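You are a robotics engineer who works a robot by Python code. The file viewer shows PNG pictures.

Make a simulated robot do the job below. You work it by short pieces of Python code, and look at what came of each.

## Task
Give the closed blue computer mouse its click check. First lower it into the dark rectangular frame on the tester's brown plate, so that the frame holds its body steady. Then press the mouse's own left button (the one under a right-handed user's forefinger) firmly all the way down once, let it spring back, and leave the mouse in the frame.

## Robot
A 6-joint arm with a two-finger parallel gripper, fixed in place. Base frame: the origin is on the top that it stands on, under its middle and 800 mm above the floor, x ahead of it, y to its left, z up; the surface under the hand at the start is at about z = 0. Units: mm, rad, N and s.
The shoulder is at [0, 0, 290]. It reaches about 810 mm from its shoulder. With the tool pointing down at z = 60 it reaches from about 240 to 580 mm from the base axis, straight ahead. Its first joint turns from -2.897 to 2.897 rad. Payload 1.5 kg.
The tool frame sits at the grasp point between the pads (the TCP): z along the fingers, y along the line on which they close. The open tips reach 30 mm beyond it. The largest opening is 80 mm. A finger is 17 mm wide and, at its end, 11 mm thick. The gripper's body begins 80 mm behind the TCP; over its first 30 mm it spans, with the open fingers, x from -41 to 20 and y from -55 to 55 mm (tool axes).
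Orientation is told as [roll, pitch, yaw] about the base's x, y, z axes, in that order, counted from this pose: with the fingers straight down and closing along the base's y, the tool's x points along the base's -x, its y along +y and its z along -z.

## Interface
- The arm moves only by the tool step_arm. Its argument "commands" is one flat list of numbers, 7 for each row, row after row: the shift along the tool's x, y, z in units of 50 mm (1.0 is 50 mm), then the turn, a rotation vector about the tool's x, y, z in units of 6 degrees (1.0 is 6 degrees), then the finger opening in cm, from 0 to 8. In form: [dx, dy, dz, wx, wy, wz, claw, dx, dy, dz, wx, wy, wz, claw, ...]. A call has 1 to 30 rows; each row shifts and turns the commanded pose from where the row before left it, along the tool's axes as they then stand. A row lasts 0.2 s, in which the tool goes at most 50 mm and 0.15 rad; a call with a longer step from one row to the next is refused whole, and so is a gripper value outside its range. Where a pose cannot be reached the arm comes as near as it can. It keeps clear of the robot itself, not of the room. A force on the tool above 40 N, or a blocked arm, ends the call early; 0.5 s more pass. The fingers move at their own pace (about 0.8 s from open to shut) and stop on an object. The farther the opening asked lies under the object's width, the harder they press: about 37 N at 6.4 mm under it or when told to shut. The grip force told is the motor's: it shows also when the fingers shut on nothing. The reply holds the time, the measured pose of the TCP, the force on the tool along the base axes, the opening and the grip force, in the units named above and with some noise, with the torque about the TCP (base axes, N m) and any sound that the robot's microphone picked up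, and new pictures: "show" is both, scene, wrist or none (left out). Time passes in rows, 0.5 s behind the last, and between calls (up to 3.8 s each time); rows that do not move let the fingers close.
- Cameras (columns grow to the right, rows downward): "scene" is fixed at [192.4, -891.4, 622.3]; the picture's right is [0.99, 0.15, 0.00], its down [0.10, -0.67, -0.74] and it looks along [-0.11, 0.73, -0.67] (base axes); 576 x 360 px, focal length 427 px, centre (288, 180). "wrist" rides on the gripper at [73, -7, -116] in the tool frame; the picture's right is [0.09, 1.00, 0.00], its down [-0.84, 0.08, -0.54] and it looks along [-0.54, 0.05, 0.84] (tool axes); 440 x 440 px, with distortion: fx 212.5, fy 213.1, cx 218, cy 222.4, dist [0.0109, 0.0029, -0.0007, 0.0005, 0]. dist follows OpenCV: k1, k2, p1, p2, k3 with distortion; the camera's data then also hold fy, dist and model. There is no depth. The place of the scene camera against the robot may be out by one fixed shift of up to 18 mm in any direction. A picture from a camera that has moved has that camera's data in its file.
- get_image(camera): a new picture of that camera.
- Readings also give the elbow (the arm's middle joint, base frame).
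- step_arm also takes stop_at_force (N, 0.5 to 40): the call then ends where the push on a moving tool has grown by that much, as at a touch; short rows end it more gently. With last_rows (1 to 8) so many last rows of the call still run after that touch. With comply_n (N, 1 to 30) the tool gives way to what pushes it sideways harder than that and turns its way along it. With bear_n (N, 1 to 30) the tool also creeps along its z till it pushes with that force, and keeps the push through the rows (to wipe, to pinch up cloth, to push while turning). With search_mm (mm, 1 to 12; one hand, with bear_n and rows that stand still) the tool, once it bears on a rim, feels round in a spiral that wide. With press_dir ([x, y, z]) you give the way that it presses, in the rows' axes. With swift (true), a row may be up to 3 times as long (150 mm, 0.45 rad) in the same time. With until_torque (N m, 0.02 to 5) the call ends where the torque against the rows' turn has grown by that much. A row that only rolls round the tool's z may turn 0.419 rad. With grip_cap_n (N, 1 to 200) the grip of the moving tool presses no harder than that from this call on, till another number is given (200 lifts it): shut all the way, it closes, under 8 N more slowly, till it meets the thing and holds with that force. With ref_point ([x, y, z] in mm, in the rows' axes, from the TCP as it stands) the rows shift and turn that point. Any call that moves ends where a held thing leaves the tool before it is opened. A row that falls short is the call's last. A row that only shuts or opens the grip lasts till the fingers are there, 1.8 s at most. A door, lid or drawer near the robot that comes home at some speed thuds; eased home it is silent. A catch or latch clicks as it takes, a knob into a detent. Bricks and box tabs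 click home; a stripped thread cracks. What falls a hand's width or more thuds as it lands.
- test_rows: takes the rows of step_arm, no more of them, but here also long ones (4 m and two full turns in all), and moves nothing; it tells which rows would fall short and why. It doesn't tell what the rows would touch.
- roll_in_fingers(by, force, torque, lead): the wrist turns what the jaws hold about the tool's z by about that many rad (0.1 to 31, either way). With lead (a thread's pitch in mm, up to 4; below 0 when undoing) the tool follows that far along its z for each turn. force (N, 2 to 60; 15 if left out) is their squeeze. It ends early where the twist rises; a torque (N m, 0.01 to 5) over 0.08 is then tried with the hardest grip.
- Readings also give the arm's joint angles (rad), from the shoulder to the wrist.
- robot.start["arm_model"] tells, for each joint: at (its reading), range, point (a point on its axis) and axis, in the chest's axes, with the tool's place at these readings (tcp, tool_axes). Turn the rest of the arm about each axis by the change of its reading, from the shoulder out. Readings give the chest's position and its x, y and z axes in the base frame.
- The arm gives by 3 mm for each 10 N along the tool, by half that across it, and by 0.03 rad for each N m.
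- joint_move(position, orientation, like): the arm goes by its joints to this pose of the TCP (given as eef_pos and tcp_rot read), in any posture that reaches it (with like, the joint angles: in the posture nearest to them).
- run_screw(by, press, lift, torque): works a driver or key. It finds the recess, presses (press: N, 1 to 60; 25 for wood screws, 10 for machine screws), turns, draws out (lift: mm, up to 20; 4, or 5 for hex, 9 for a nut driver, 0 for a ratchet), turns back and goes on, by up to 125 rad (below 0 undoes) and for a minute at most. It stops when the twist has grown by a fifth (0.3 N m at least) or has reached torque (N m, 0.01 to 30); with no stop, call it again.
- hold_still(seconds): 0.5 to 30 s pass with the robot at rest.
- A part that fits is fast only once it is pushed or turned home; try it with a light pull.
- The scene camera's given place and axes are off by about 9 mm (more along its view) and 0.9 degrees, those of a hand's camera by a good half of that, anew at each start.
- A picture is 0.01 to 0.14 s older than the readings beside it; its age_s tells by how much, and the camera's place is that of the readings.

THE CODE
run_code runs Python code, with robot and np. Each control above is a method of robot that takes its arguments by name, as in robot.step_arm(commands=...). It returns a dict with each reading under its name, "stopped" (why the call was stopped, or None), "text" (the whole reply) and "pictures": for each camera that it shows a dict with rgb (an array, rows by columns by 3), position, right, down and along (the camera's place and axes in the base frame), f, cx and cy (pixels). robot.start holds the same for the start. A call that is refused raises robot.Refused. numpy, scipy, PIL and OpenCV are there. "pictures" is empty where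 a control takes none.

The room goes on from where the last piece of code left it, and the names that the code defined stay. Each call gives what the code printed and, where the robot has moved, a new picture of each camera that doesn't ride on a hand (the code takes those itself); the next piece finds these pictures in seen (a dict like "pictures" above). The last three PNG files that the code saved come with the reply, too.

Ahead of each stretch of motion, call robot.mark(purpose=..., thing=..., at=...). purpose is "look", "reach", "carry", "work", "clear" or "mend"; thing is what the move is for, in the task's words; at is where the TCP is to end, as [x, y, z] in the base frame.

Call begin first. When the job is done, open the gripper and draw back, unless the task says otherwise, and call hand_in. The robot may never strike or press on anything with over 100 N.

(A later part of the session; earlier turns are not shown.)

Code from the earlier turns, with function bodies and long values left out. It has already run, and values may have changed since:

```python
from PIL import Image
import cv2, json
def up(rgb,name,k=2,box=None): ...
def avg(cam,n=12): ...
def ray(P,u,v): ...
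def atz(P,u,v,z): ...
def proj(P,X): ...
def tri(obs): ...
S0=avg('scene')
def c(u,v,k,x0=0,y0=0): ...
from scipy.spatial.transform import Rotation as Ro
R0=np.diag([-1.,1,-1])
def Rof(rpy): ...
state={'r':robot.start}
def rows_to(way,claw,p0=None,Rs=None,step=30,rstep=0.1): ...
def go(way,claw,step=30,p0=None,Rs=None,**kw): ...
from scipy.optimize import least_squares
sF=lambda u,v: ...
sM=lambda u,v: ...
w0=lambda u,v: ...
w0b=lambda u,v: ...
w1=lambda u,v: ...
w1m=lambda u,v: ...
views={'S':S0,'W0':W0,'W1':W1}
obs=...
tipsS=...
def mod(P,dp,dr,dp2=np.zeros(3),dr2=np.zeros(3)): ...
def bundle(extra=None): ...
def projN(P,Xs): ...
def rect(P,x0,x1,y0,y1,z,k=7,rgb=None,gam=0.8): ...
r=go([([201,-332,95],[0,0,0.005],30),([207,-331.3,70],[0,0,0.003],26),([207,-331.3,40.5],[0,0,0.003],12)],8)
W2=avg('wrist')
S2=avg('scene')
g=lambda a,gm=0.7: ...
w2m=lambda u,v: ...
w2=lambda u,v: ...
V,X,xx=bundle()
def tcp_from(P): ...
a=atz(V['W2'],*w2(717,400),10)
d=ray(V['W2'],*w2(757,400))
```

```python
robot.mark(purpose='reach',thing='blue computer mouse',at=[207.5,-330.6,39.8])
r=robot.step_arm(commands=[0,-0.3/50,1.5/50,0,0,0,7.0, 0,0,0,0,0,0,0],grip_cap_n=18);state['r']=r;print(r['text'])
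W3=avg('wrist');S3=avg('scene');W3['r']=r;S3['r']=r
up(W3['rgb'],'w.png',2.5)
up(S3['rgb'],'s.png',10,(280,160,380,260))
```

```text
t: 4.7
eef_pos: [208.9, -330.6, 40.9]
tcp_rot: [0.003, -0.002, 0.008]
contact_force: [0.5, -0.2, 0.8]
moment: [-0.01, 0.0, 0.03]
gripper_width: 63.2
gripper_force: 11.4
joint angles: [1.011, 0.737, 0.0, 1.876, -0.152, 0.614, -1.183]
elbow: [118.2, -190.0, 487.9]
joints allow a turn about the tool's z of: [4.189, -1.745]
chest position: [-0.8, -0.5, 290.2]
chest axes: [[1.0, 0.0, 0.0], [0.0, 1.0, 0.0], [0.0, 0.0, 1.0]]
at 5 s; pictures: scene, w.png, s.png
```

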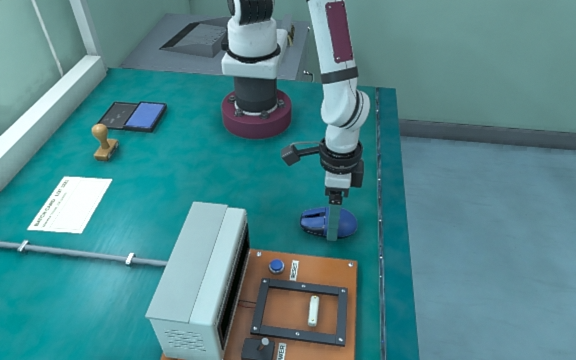

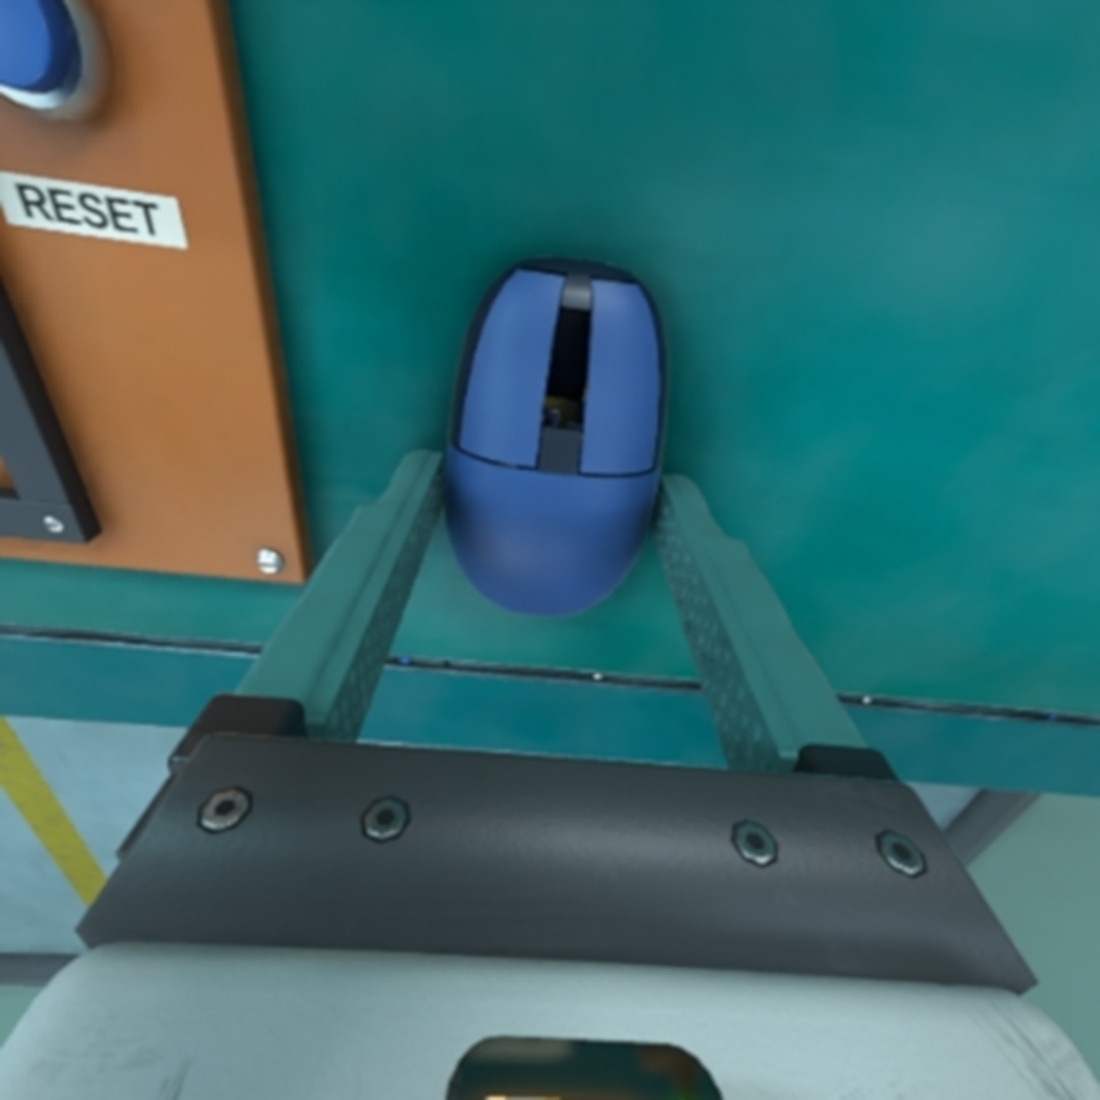

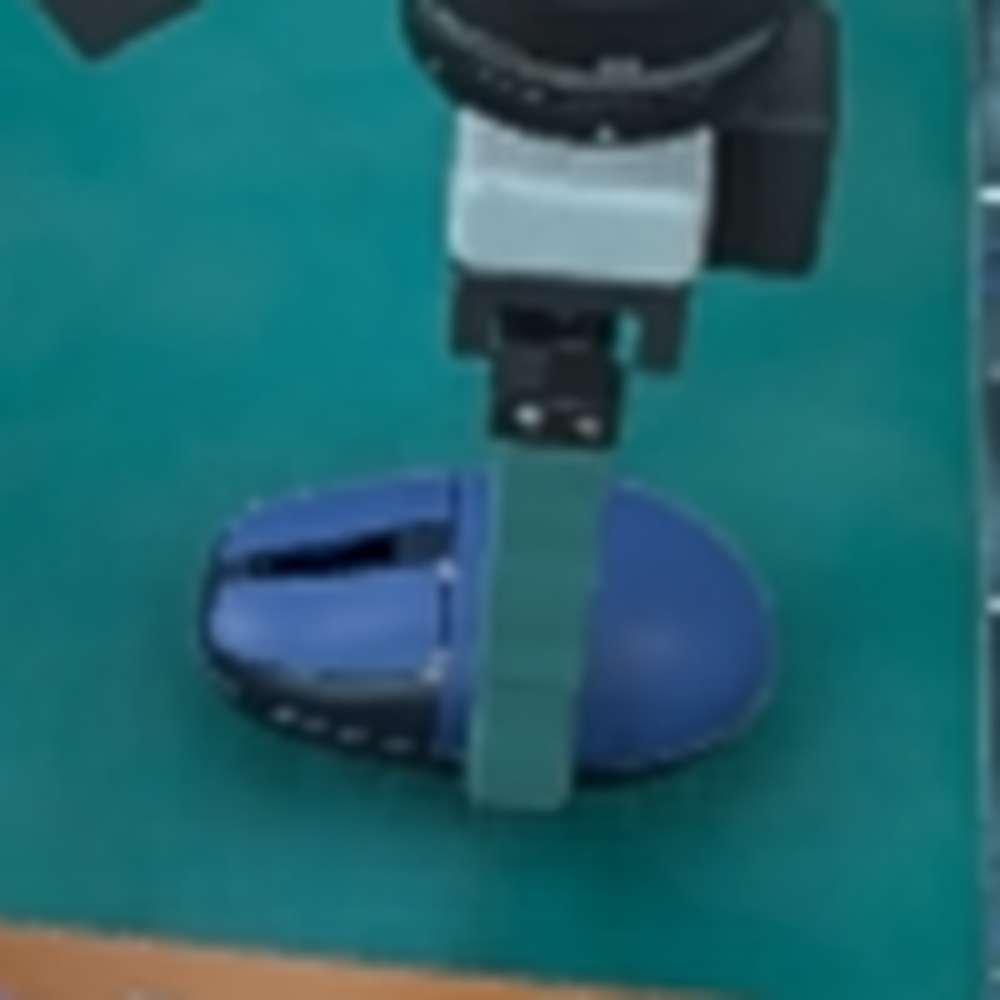

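```python
print(W3['position'])
robot.mark(purpose='carry',thing='blue computer mouse',at=[177,-520,72])
o=[0.003,-0.002,0.003]
r=go([([207.5,-330.5,52],[0.003,-0.002,0.008],12),([206,-339,76],[0.003,-0.002,0.008],28),([202,-364,92],o,32),([181,-495,92],o,35),([177.7,-515,85],o,25),([177,-520,72],o,15)],0,p0=[207.5,-330.3,40.5])
W4=avg('wrist');S4=avg('scene');W4['r']=r;S4['r']=r
print(W4['position'])
up(W4['rgb'],'w.png',2.5)
up(S4['rgb'],'s.png',8,(230,220,380,360))
```

```text
[ 135.6 -338.5  156.2]
t: 7.0
eef_pos: [179.8, -520.8, 74.4]
tcp_rot: [0.002, -0.005, -0.001]
contact_force: [-0.4, -1.1, -0.1]
moment: [0.0, -0.01, 0.0]
gripper_width: 63.1
gripper_force: 18.5
joint angles: [1.241, 1.133, 0.0, 0.874, -0.372, 1.339, -1.62]
elbow: [91.7, -267.6, 389.7]
joints allow a turn about the tool's z of: [4.538, -1.396]
chest position: [-0.8, -0.5, 290.2]
chest axes: [[1.0, 0.0, 0.0], [0.0, 1.0, 0.0], [0.0, 0.0, 1.0]]
[ 104.9 -527.7  190.9]
at 7 s; pictures: scene, w.png, s.png
```

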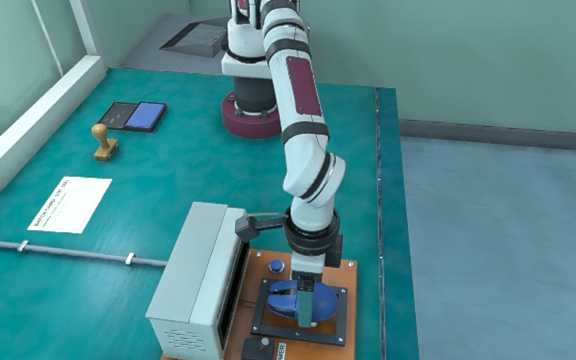

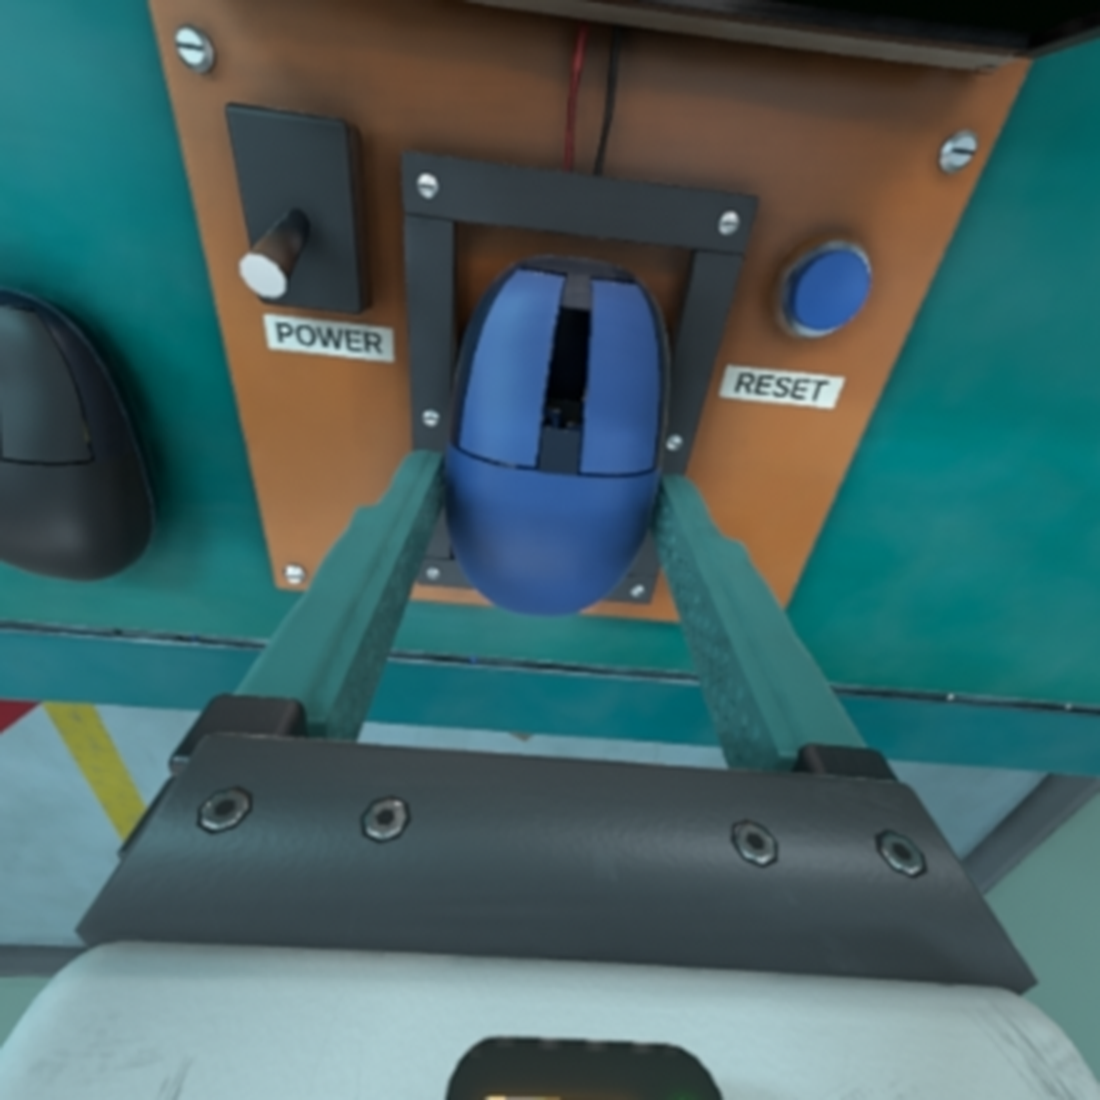

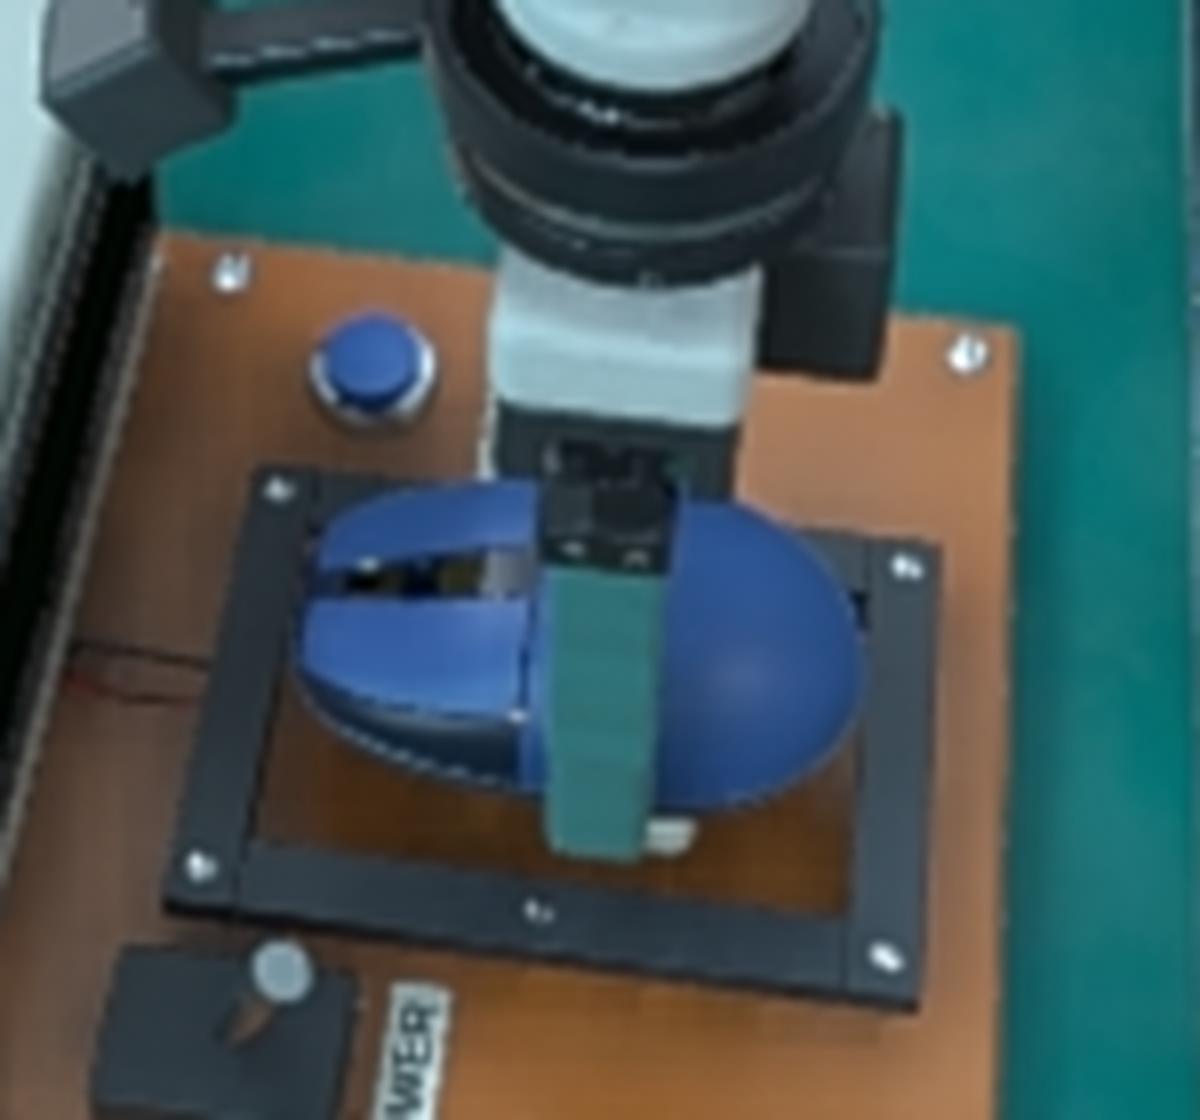

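```python
def blob(P,uv,rad):
    im=P['rgb'].min(2);u,v=uv
    for _ in range(3):
        gy,gx=np.mgrid[:im.shape[0],:im.shape[1]];d=np.hypot(gx-u,gy-v)
        bg=np.median(im[(d>rad)&(d<rad+1.5)]);w=np.clip(im-bg-15,0,40)*(d<=rad)
        u,v=(w*gx).sum()/w.sum(),(w*gy).sum()/w.sum()
    return (u,v)
views['W4']=W4
for n,uv,rad in [('f4',(427,185),7),('f1',(729,222),6.5),('m34',(431,417),5),('m12',(674,442),4.5),('f3',(433,573),4),('f2',(637,591),4),('A',(958,151),11),('C',(294,574),6)]:
    b=blob(W4,c(*uv,2.5),rad);print(n,np.array(b)-c(*uv,2.5));obs[n]['W4']=b
obs['lab1']['W4']=c(845,377,2.5);obs['lab2']['W4']=c(834,409,2.5);obs['i4']['W4']=c(453,221,2.5);obs['i1']['W4']=c(694,249,2.5)
obs['toggle']={'W4':c(263,275,2.5),'S':sF(252,914)}
tipsS.append((S4['r'],[0,-41.6,30],c(595,858,8,230,220)))
V,X,xx=bundle()
for k in ('W2','W4'): print(k,tcp_from(V[k]),views[k]['r']['eef_pos'],views[k]['r']['tcp_rot'])
# track mouse points W2 -> W4
def gray(P): return cv2.cvtColor(np.clip(P['rgb'],0,255).astype(np.uint8),cv2.COLOR_RGB2GRAY)
mn=['nL','nR','gL','gR','sL','sR']
p2=np.array([obs[n]['W2'] for n in mn],np.float32)
bl=lambda P:np.clip(P['rgb'][...,2],0,255).astype(np.uint8)
for P in (W3,W4):
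    p4,st,er=cv2.calcOpticalFlowPyrLK(bl(W2),bl(P),p2,None,winSize=(9,9),maxLevel=1);print((p4-p2).tolist())
up(g(W4['rgb']),'a.png',8,(160,95,285,255))
```

```text
f4 [ 0.07 -0.12]
f1 [-0.29  0.09]
m34 [-0.4   0.24]
m12 [-0.12  0.08]
f3 [-0.18 -0.11]
f2 [ 0.02 -0.31]
A [-0.24 -0.21]
C [-0.2   0.09]
cost 28.215039962898466 scene [10.03 -4.76 24.83] [-0.26  0.7   0.62] wrist [-1.19  3.71  1.2 ] [ 0.15  0.18 -0.58]
W0 [-0.38  1.02 -0.32] [0.03 0.07 0.05]
W1 [-0.06 -0.38  0.31] [-0.04 -0.04  0.05]
W2 [-0.62  0.    1.35] [-0.   -0.01  0.  ]
W4 [ 0.07  0.2  -0.13] [ 0.03  0.02 -0.03]
A [  85.48 -419.74   10.72] {'S': [0.2, -0.1], 'W0': [0.2, -0.0], 'W1': [-0.2, -0.2], 'W4': [-0.0, 0.1]}
B [ 244.44 -420.58   10.77] {'S': [-0.1, 0.2], 'W0': [0.1, -0.3], 'W2': [0.0, 0.1]}
C [ 244.49 -619.48   10.71] {'W0': [0.2, 0.0], 'W1': [-0.3, 0.2], 'W4': [0.1, -0.2]}
f1 [ 106.77 -478.08   17.68] {'S': [0.5, 0.1], 'W1': [0.2, -0.2], 'W4': [-0.1, -0.1]}
f2 [ 233.53 -478.39   17.58] {'S': [0.0, -0.1], 'W0': [0.0, 0.4], 'W1': [0.1, -0.0], 'W2': [-0.1, -0.1], 'W4': [-0.0, 0.1]}
f3 [ 233.31 -561.14   17.62] {'S': [-0.0, -0.0], 'W1': [0.0, -0.1], 'W4': [-0.0, 0.1]}
f4 [ 106.67 -560.67   17.61] {'S': [0.1, -0.2], 'W1': [0.1, -0.1], 'W4': [-0.1, 0.0]}
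m12 [ 170.11 -478.25   17.64] {'S': [0.2, -0.1], 'W1': [0.0, 0.1], 'W4': [-0.0, -0.2]}
m34 [ 170.09 -560.95   17.62] {'S': [0.1, 0.0], 'W0': [-0.3, 0.1], 'W1': [0.0, -0.1], 'W4': [0.1, -0.0]}
i1 [ 113.94 -485.21   16.48] {'S': [-0.1, 0.2], 'W1': [-0.5, 0.1], 'W4': [0.4, 0.0]}
i2 [ 226.17 -485.37   16.6 ] {'S': [0.0, 0.2], 'W1': [0.1, -0.1]}
i3 [ 226.15 -554.17   16.55] {'S': [-0.1, 0.0], 'W1': [-0.0, 0.1]}
i4 [ 114.07 -553.96   16.6 ] {'S': [-0.1, -0.0], 'W1': [0.2, 0.1], 'W4': [-0.2, -0.1]}
p1 [ 189.78 -499.87   24.84] {'S': [-0.0, 0.0], 'W1': [0.0, 0.0]}
p2 [ 190.07 -538.89   24.51] {'S': [0.0, -0.0], 'W1': [-0.0, -0.0]}
reset [ 120.22 -444.93   20.5 ] {'S': [-0.1, 0.0], 'W1': [0.0, 0.1]}
lab1 [ 145.32 -424.65   10.18] {'S': [0.1, 0.1], 'W0': [-0.1, 0.1], 'W1': [-0.2, -0.1], 'W2': [0.1, -0.1], 'W4': [0.0, 0.2]}
lab2 [ 155.73 -424.4    10.59] {'S': [-0.2, -0.2], 'W0': [0.0, -0.3], 'W1': [0.0, 0.0], 'W2': [-0.0, 0.1], 'W4': [-0.1, -0.0]}
seam [ 192.69 -330.32   33.04] {'S': [-0.0, 0.0], 'W0': [0.0, 0.0], 'W1': [-0.2, -0.1], 'W2': [0.1, 0.0]}
ttop [ -15.44 -418.72  124.11] {'S': [0.1, -0.0], 'W0': [-0.0, -0.1]}
clip [-133.11 -458.61   11.95] {'S': [-0.3, 0.0], 'W0': [0.1, 0.1]}
card [1361.4  -478.6  -797.76] {'W0': [-0.1, -0.1], 'W1': [0.1, 0.1]}
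nL [ 149.74 -345.2    16.71] {'W0': [0.6, -0.1], 'W1': [0.0, -0.0], 'W2': [-0.2, 0.0], 'S': [0.0, -0.1]}
nR [ 149.67 -316.26   17.12] {'W0': [-0.1, -0.1], 'W1': [0.1, 0.3], 'W2': [-0.0, -0.1]}
gL [ 192.72 -335.86   32.85] {'W0': [0.2, 0.1], 'W1': [0.1, -0.0], 'W2': [-0.1, -0.1], 'S': [0.2, -0.1]}
gR [ 192.88 -324.58   32.37] {'W0': [-0.3, -0.1], 'W1': [-0.3, -0.2], 'W2': [0.2, 0.1], 'S': [0.1, -0.1]}
sL [ 192.32 -356.54   25.87] {'W0': [-0.2, 0.1], 'W1': [0.2, -0.1], 'W2': [0.0, 0.2], 'S': [-0.6, 0.3]}
sR [ 192.07 -304.     26.3 ] {'W1': [0.1, -0.2], 'W2': [-0.0, 0.1]}
gn [ 149.72 -330.5    18.76] {'W1': [0.1, 0.5], 'W2': [-0.0, -0.2], 'S': [0.1, 0.1]}
toggle [ 128.76 -594.12   48.5 ] {'W4': [0.0, 0.0], 'S': [-0.1, 0.0]}
[array([1.11, 0.09]), array([-0.61, -0.37]), array([-0.83,  0.49])] [array([-0.16, -0.38]), array([-0.85, -0.2 ]), array([-0.02, -0.3 ]), array([-0.57, -0.39]), array([ 0.19, -0.86])]
W2 (array([ 207.67, -329.86,   42.81]), array([ 2.36, -3.3 , 11.72])) [207.5, -330.3, 41.3] [0.003, -0.002, 0.009]
W4 (array([ 178.76, -520.26,   74.99]), array([ 2.01, -6.8 ,  0.09])) [179.8, -520.8, 74.4] [0.002, -0.005, -0.001]
[[1.22979736328125, 0.44573974609375], [1.534759521484375, 0.6784133911132812], [0.905120849609375, 0.689849853515625], [0.9579925537109375, 0.715362548828125], [1.17138671875, 1.1056976318359375], [0.909912109375, 1.0817108154296875]]
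[[1.00750732421875, 0.1749114990234375], [1.5873870849609375, 1.0011215209960938], [0.889801025390625, 0.6872711181640625], [1.047149658203125, 0.86444091796875], [0.5841217041015625, 0.4709930419921875], [0.987518310546875, 0.994873046875]]
at 7 s; pictures: a.png
```

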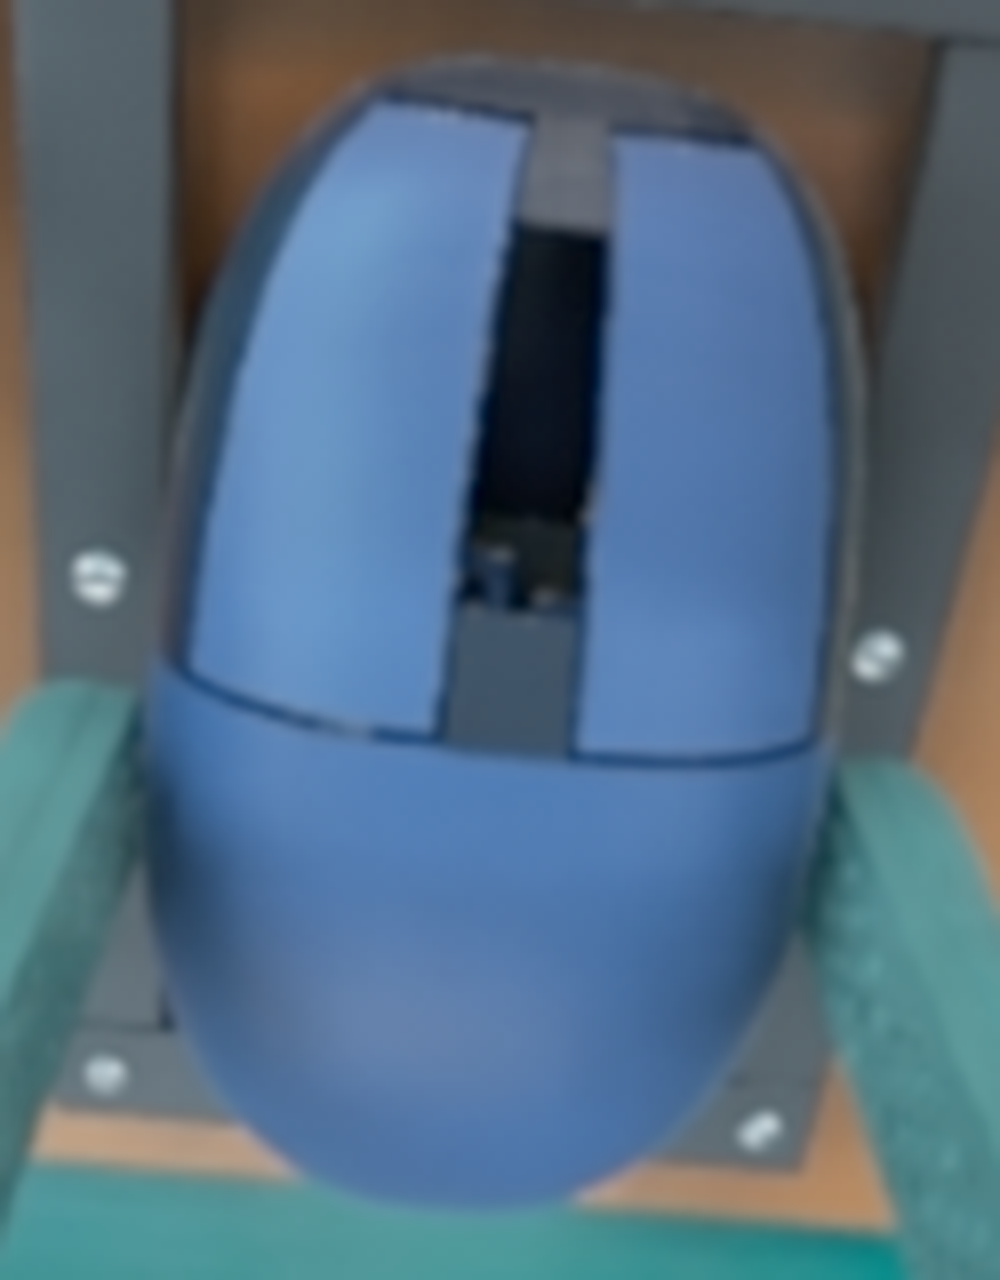

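```python
def inc(steps,claw,**kw):
    R=Rof(state['r']['tcp_rot']);rows=[]
    for s in steps:
        s=list(s);d=np.array(s[:3],float);w=np.array(s[3:6],float) if len(s)>=6 else np.zeros(3);cl=s[6] if len(s)>6 else claw
        rows+=list(R.T@d/50)+list(np.degrees(R.T@w)/6)+[cl];R=Ro.from_rotvec(w).as_matrix()@R
    r=robot.step_arm(commands=[float(x) for x in rows],**kw);state['r']=r;print(r['stopped']);print(r['text']);return r
robot.mark(purpose='carry',thing='blue computer mouse',at=[177.5,-520,49])
r=inc([(-1.5,0.3,-4,0,0.003,0.007)]+[(0,0,-4.5)]*4+[(0,0,-1.3)]*6,0,stop_at_force=4)
W5=avg('wrist');S5=avg('scene');W5['r']=r;S5['r']=r
print(W5['position'])
up(W5['rgb'],'w.png',2.5)
up(S5['rgb'],'s.png',8,(230,220,380,360))
```

```text
stopped in row 7: the force on the tool changed by as much as was asked; the commanded pose now lies on the row's line, as far along as the tool got
t: 8.9
eef_pos: [177.6, -520.1, 50.0]
tcp_rot: [0.0, 0.003, 0.009]
contact_force: [-0.8, 0.0, 0.3]
moment: [0.02, -0.02, -0.02]
gripper_width: 63.1
gripper_force: 17.3
joint angles: [1.243, 1.171, 0.0, 0.881, -0.361, 1.285, -1.607]
elbow: [91.6, -272.4, 381.3]
joints allow a turn about the tool's z of: [4.538, -1.396]
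chest position: [-0.8, -0.5, 290.2]
chest axes: [[1.0, 0.0, 0.0], [0.0, 1.0, 0.0], [0.0, 0.0, 1.0]]
stopped in row 7: the force on the tool changed by as much as was asked; the commanded pose now lies on the row's line, as far along as the tool got
[ 104.5 -529.6  166.9]
at 9 s; pictures: scene, w.png, s.png
```

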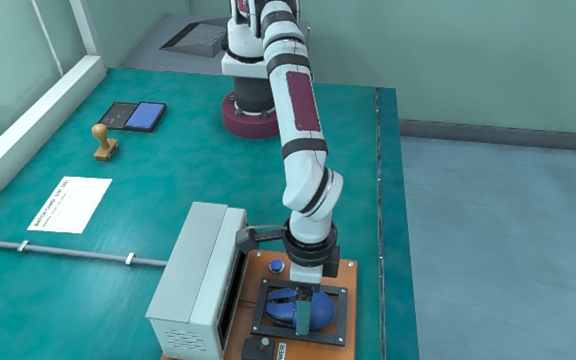

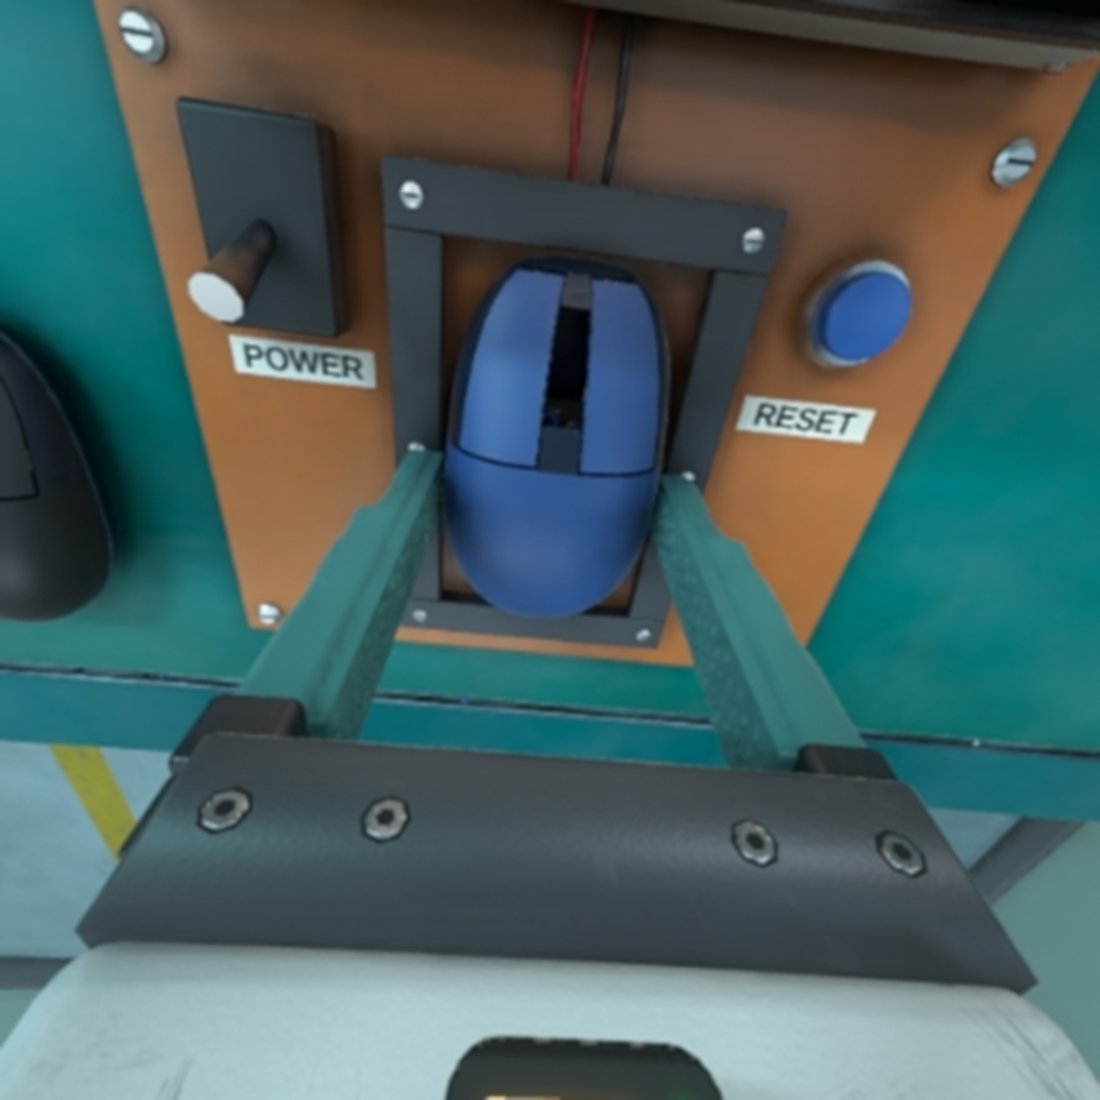

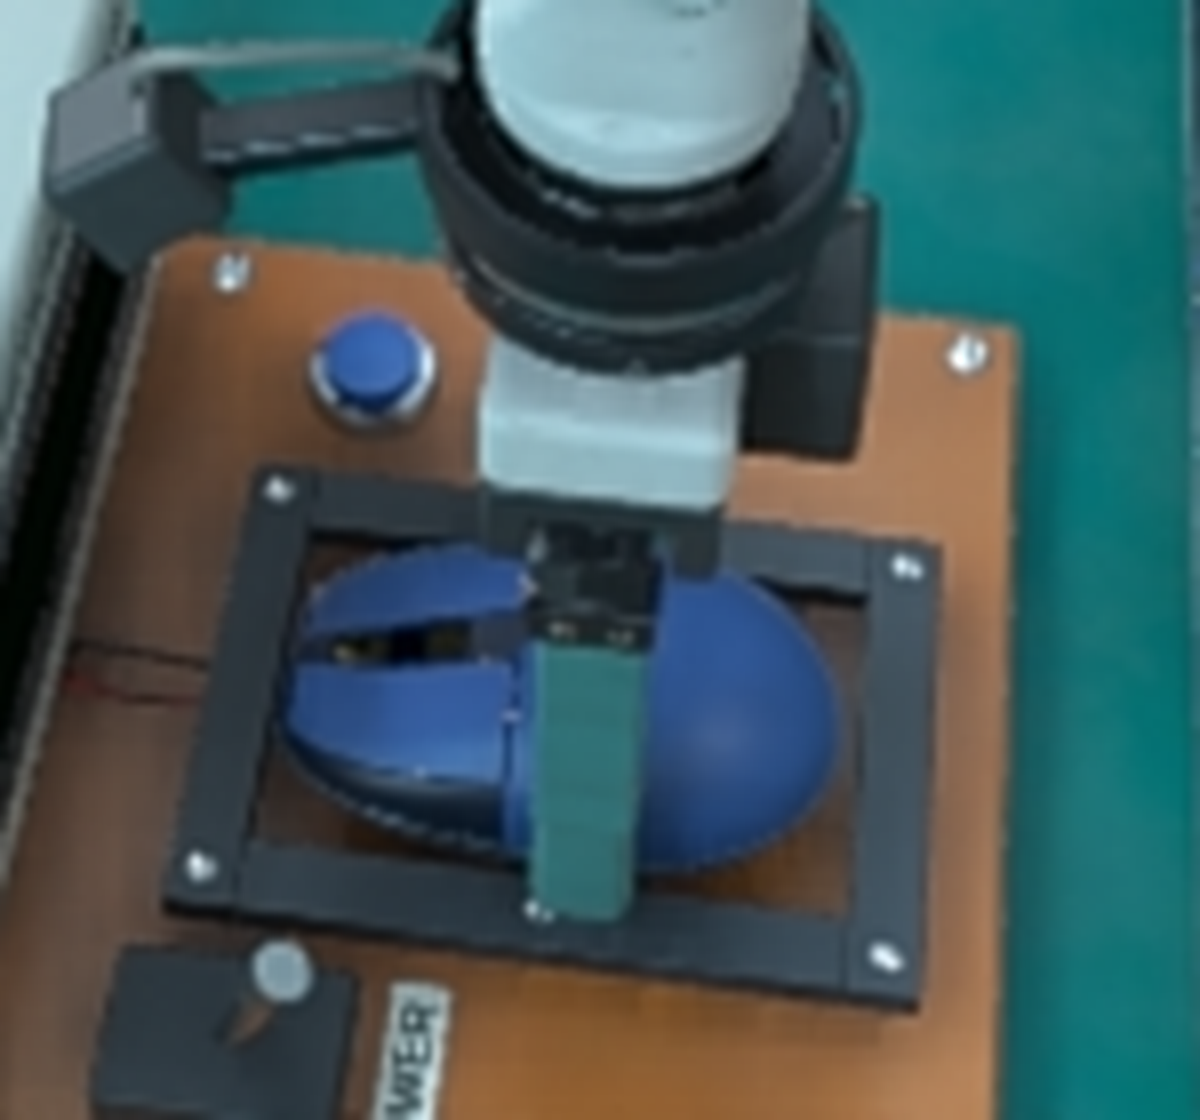

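```python
robot.mark(purpose='clear',thing='blue computer mouse',at=[174,-521,86])
r=inc([(0,0,0),(0,0,16),(-3,-1,20)],7.6)
W6=avg('wrist');S6=avg('scene');W6['r']=r;S6['r']=r
print(W6['position'])
up(W6['rgb'],'w.png',2.5)
up(S6['rgb'],'s.png',8,(230,220,380,360))
up(g(W6['rgb']),'a.png',6,(145,50,310,245))
```

```text
None
t: 10.2
eef_pos: [170.9, -520.8, 87.0]
tcp_rot: [0.0, 0.003, 0.009]
contact_force: [0.3, -0.5, 0.0]
moment: [-0.03, -0.01, -0.02]
gripper_width: 76.1
gripper_force: 0.0
joint angles: [1.251, 1.101, 0.0, 0.892, -0.386, 1.356, -1.642]
elbow: [84.8, -265.3, 395.9]
joints allow a turn about the tool's z of: [4.538, -1.222]
chest position: [-0.8, -0.5, 290.2]
chest axes: [[1.0, 0.0, 0.0], [0.0, 1.0, 0.0], [0.0, 0.0, 1.0]]
[  98.5 -528.4  203.3]
at 10 s; pictures: scene, w.png, s.png, a.png
```

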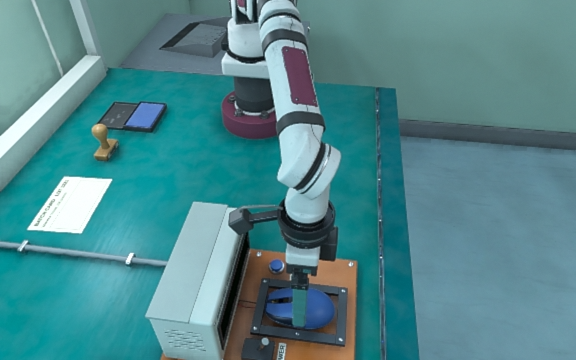

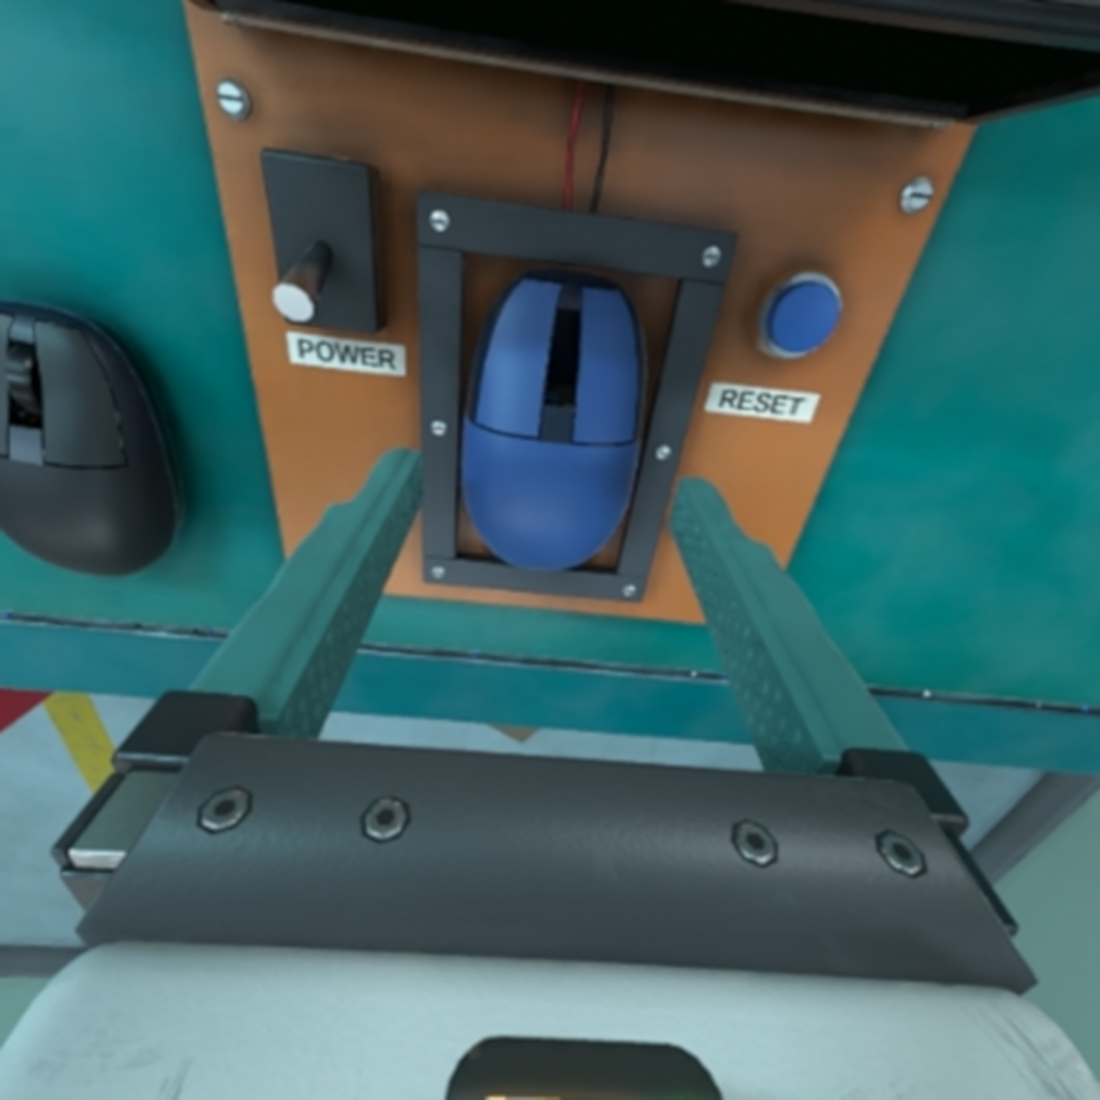

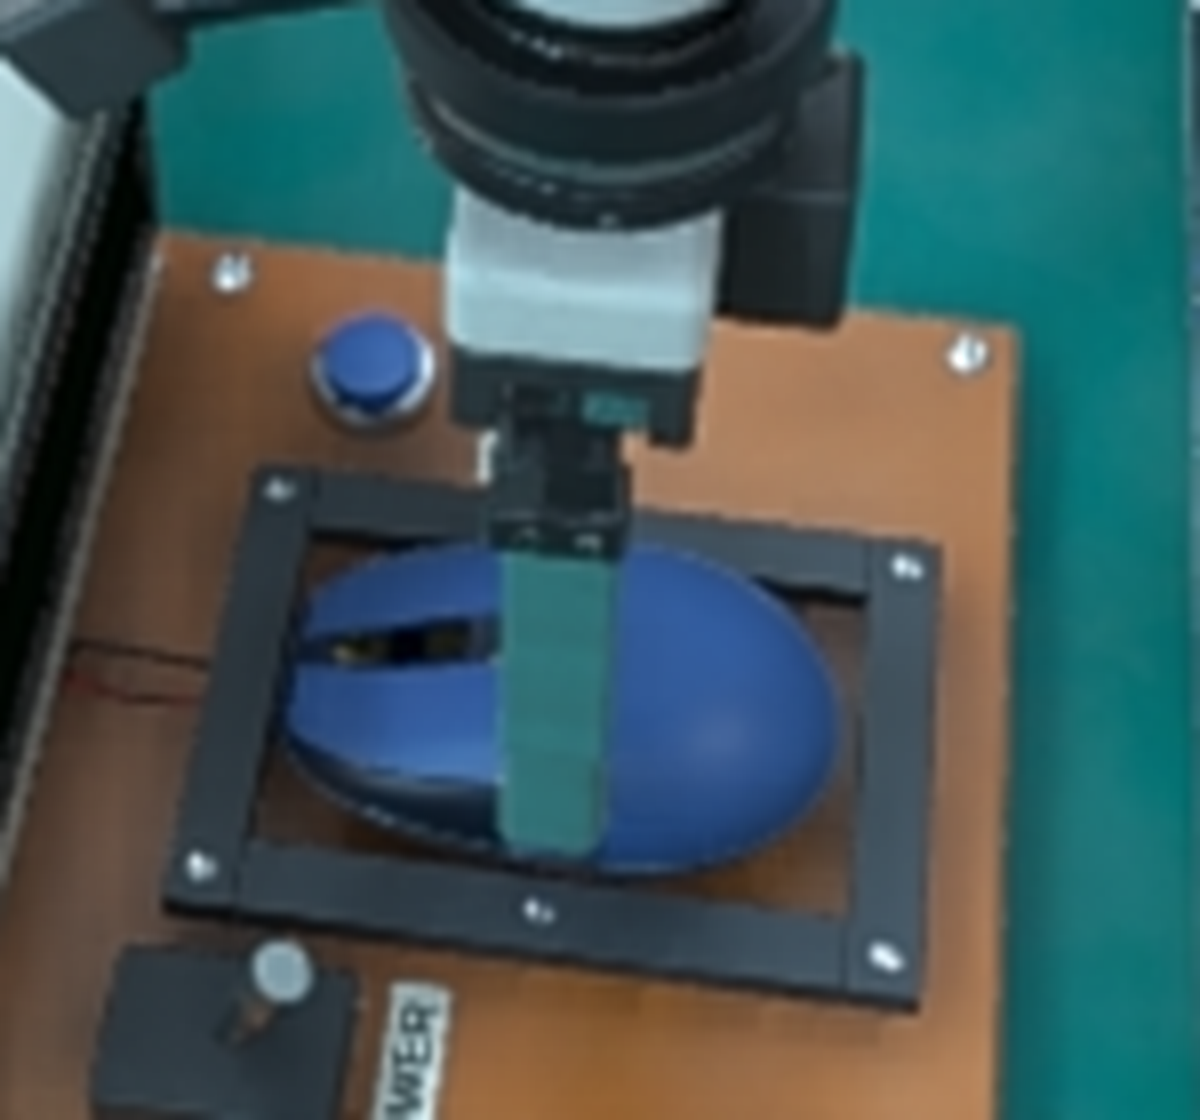

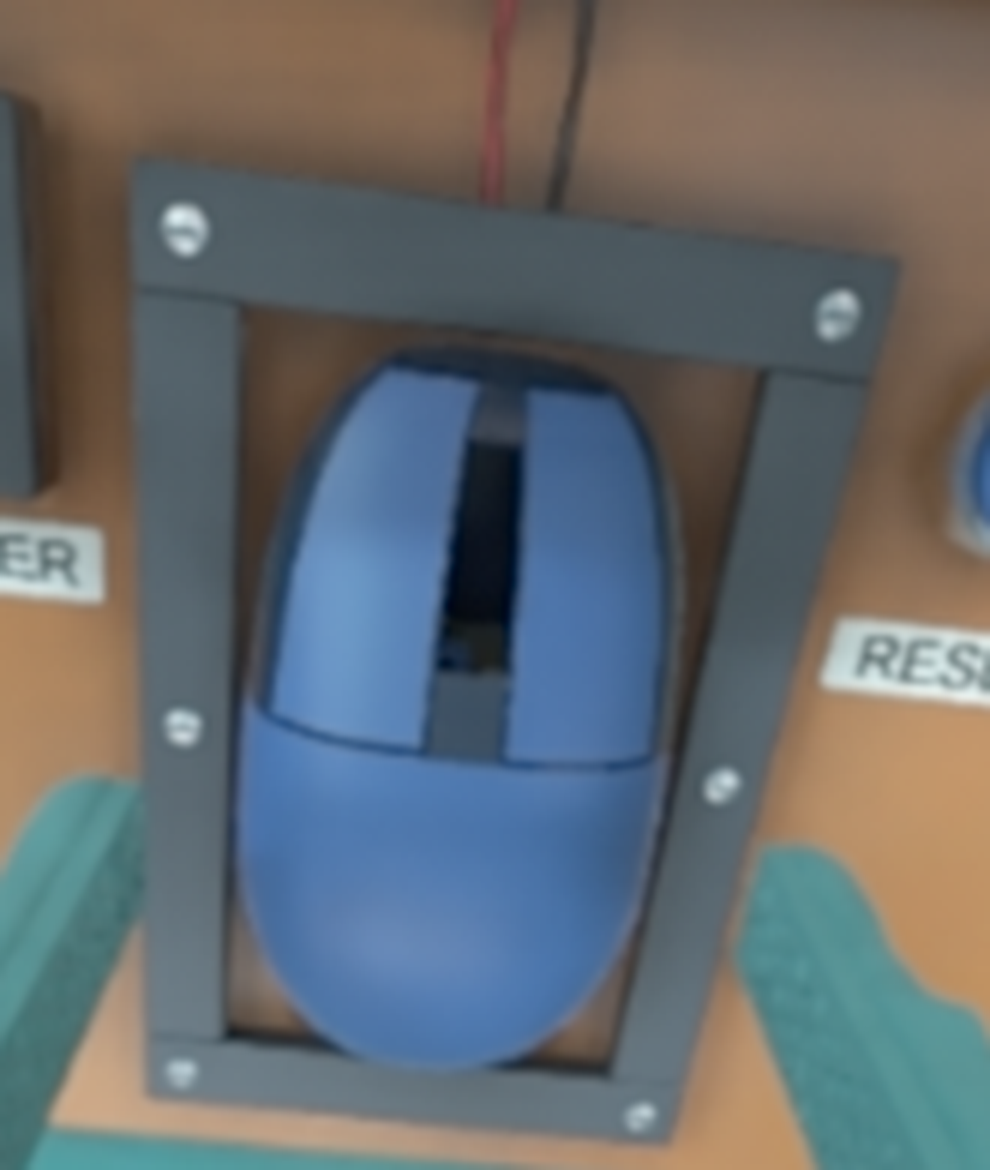

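```python
def pnp(P,pts):
    def cam(x): return mod(P,xx[6:9],xx[9:12],x[:3],x[3:])
    f=lambda x:np.concatenate([x[:3]/1.5,x[3:]/0.003]+[(proj(cam(x),X[n])-uv)/0.3 for n,uv in pts.items()])
    s=least_squares(f,np.zeros(6),x_scale=[1,1,1,.002,.002,.002],loss='soft_l1');print('pnp',s.x,s.cost);return cam(s.x)
def auto(P,names):
    Q=mod(P,xx[6:9],xx[9:12]);pts={}
    for n in names:
        uv=proj(Q,X[n]);dep=(X[n]-Q['position'])@Q['along'];pts[n]=blob(P,uv,(5.5 if n in 'ABC' else 3.6)*212/dep+1)
    return pnp(P,pts)
V6=auto(W6,['f1','f2','f3','f4','m12','m34','A']);print(tcp_from(V6))
w6=lambda u,v:c(u,v,6,145,50); s5=lambda u,v:c(u,v,8,230,220)
mo={'nL':w6(391,364),'nR':w6(616,393),'gL':w6(426,753),'gR':w6(504,762),'sL':w6(270,715),'sR':w6(652,758)}
ms={'gL':s5(515,658),'sL':s5(503,783)}
M0=np.array([200.3,-330.3,2.4])
def mp(x,p): return Ro.from_rotvec(x[3:]).apply(np.array(p)-M0)+x[:3]
s=least_squares(lambda x:np.concatenate([proj(V6,mp(x,X[n]))-uv for n,uv in mo.items()]+[proj(V['S'],mp(x,X[n]))-uv for n,uv in ms.items()]),[170,-520,10,0,0,0]);mx=s.x
print('mouse',mx[:3],np.degrees(mx[3:]),s.fun)
for n in mo: print(n,mp(mx,X[n]))
# button edges in 3D (wrist ray vs scene curve)
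def edge(wp,sc):
    sc=np.array([s5(*p) for p in sc])
    for p in wp:
        zs=np.arange(20,48,0.1);Ps=[atz(V6,*w6(*p),z) for z in zs];uv=np.array([proj(V['S'],q) for q in Ps])
        i=np.argmin(abs(np.interp(uv[:,0],sc[:,0],sc[:,1])-uv[:,1]));print(Ps[i])
print('inner');edge([(470,420),(463,460),(456,510),(449,560),(441,620),(433,690)],[(297,665),(340,671),(400,669),(450,664),(515,658)])
print('outer');edge([(352,410),(327,455),(308,510),(294,570),(280,650)],[(290,725),(310,743),(350,760),(400,772),(450,779),(503,783)])
print('tester top front',atz(V['S'],*c(535,812,2.5),124),atz(V['S'],*c(613,523,2.5),124))
for uv in [(125,277),(48,185),(55,97)]:
    d=ray(V['S'],*s5(*uv));print('cam body',V['S']['position']+d*(-542-V['S']['position'][1])/d[1])
```

```text
pnp [-0.45  0.13  0.65 -0.   -0.   -0.  ] 0.748606818234639
(array([ 170.97, -520.56,   87.64]), array([0.1 , 0.08, 9.51]))
mouse [ 168.51 -519.87   11.86] [-0.32  0.23 -0.52] [-0.56  0.11  0.27  0.4  -0.59 -0.12  0.41 -0.03  0.29 -0.21  0.14 -0.15
  0.3   0.3  -0.44 -0.45]
nL [ 117.88 -534.23   26.47]
nR [ 118.07 -505.29   26.71]
gL [ 161.   -525.19   42.37]
gR [ 161.27 -513.91   41.84]
sL [ 160.39 -545.9    35.51]
sR [ 160.62 -493.36   35.65]
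inner
[ 122.7  -523.35   28.  ]
[ 127.26 -523.69   28.6 ]
[ 132.88 -523.93   30.6 ]
[ 138.6  -524.19   32.7 ]
[ 145.41 -524.46   35.9 ]
[ 153.53 -524.6    39.4 ]
outer
[ 123.39 -538.23   26.5 ]
[ 128.61 -540.91   28.5 ]
[ 135.18 -542.87   29.6 ]
[ 142.55 -544.22   30.6 ]
[ 152.54 -545.41   32.7 ]
tester top front [  72.61 -618.84  124.  ] [  69.47 -422.72  124.  ]
cam body [  98.6  -542.    168.92]
cam body [  87.82 -542.    190.23]
cam body [  90.73 -542.    211.72]
at 10 s; pictures: none, as the robot has not moved
```

```python
robot.mark(purpose='reach',thing="mouse's left button",at=[128.5,-534.5,72])
r=inc([(-8,-2.6,0),(-11,-3.6,0),(-11,-3.6,-1),(-8,-2.7,-4),(-3.5,-1.2,-5),(-0.5,-0.2,-5)],0)
W7=avg('wrist');S7=avg('scene');W7['r']=r;S7['r']=r
print(W7['position'])
up(W7['rgb'],'w.png',2.5)
up(S7['rgb'],'s.png',6,(180,190,380,360))
up(g(W7['rgb']),'a.png',6,(160,100,325,295))
```

```text
None
t: 11.9
eef_pos: [131.2, -534.1, 73.1]
tcp_rot: [0.003, -0.002, 0.009]
contact_force: [0.6, 0.1, -0.8]
moment: [-0.02, -0.02, 0.05]
gripper_width: 39.2
gripper_force: 0.0
joint angles: [1.33, 1.14, 0.0, 0.866, -0.377, 1.346, -1.719]
elbow: [68.0, -278.3, 385.8]
joints allow a turn about the tool's z of: [4.712, -1.222]
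chest position: [-0.8, -0.5, 290.2]
chest axes: [[1.0, 0.0, 0.0], [0.0, 1.0, 0.0], [0.0, 0.0, 1.0]]
[  58.23 -542.67  187.83]
at 13 s; pictures: scene, w.png, s.png, a.png
```

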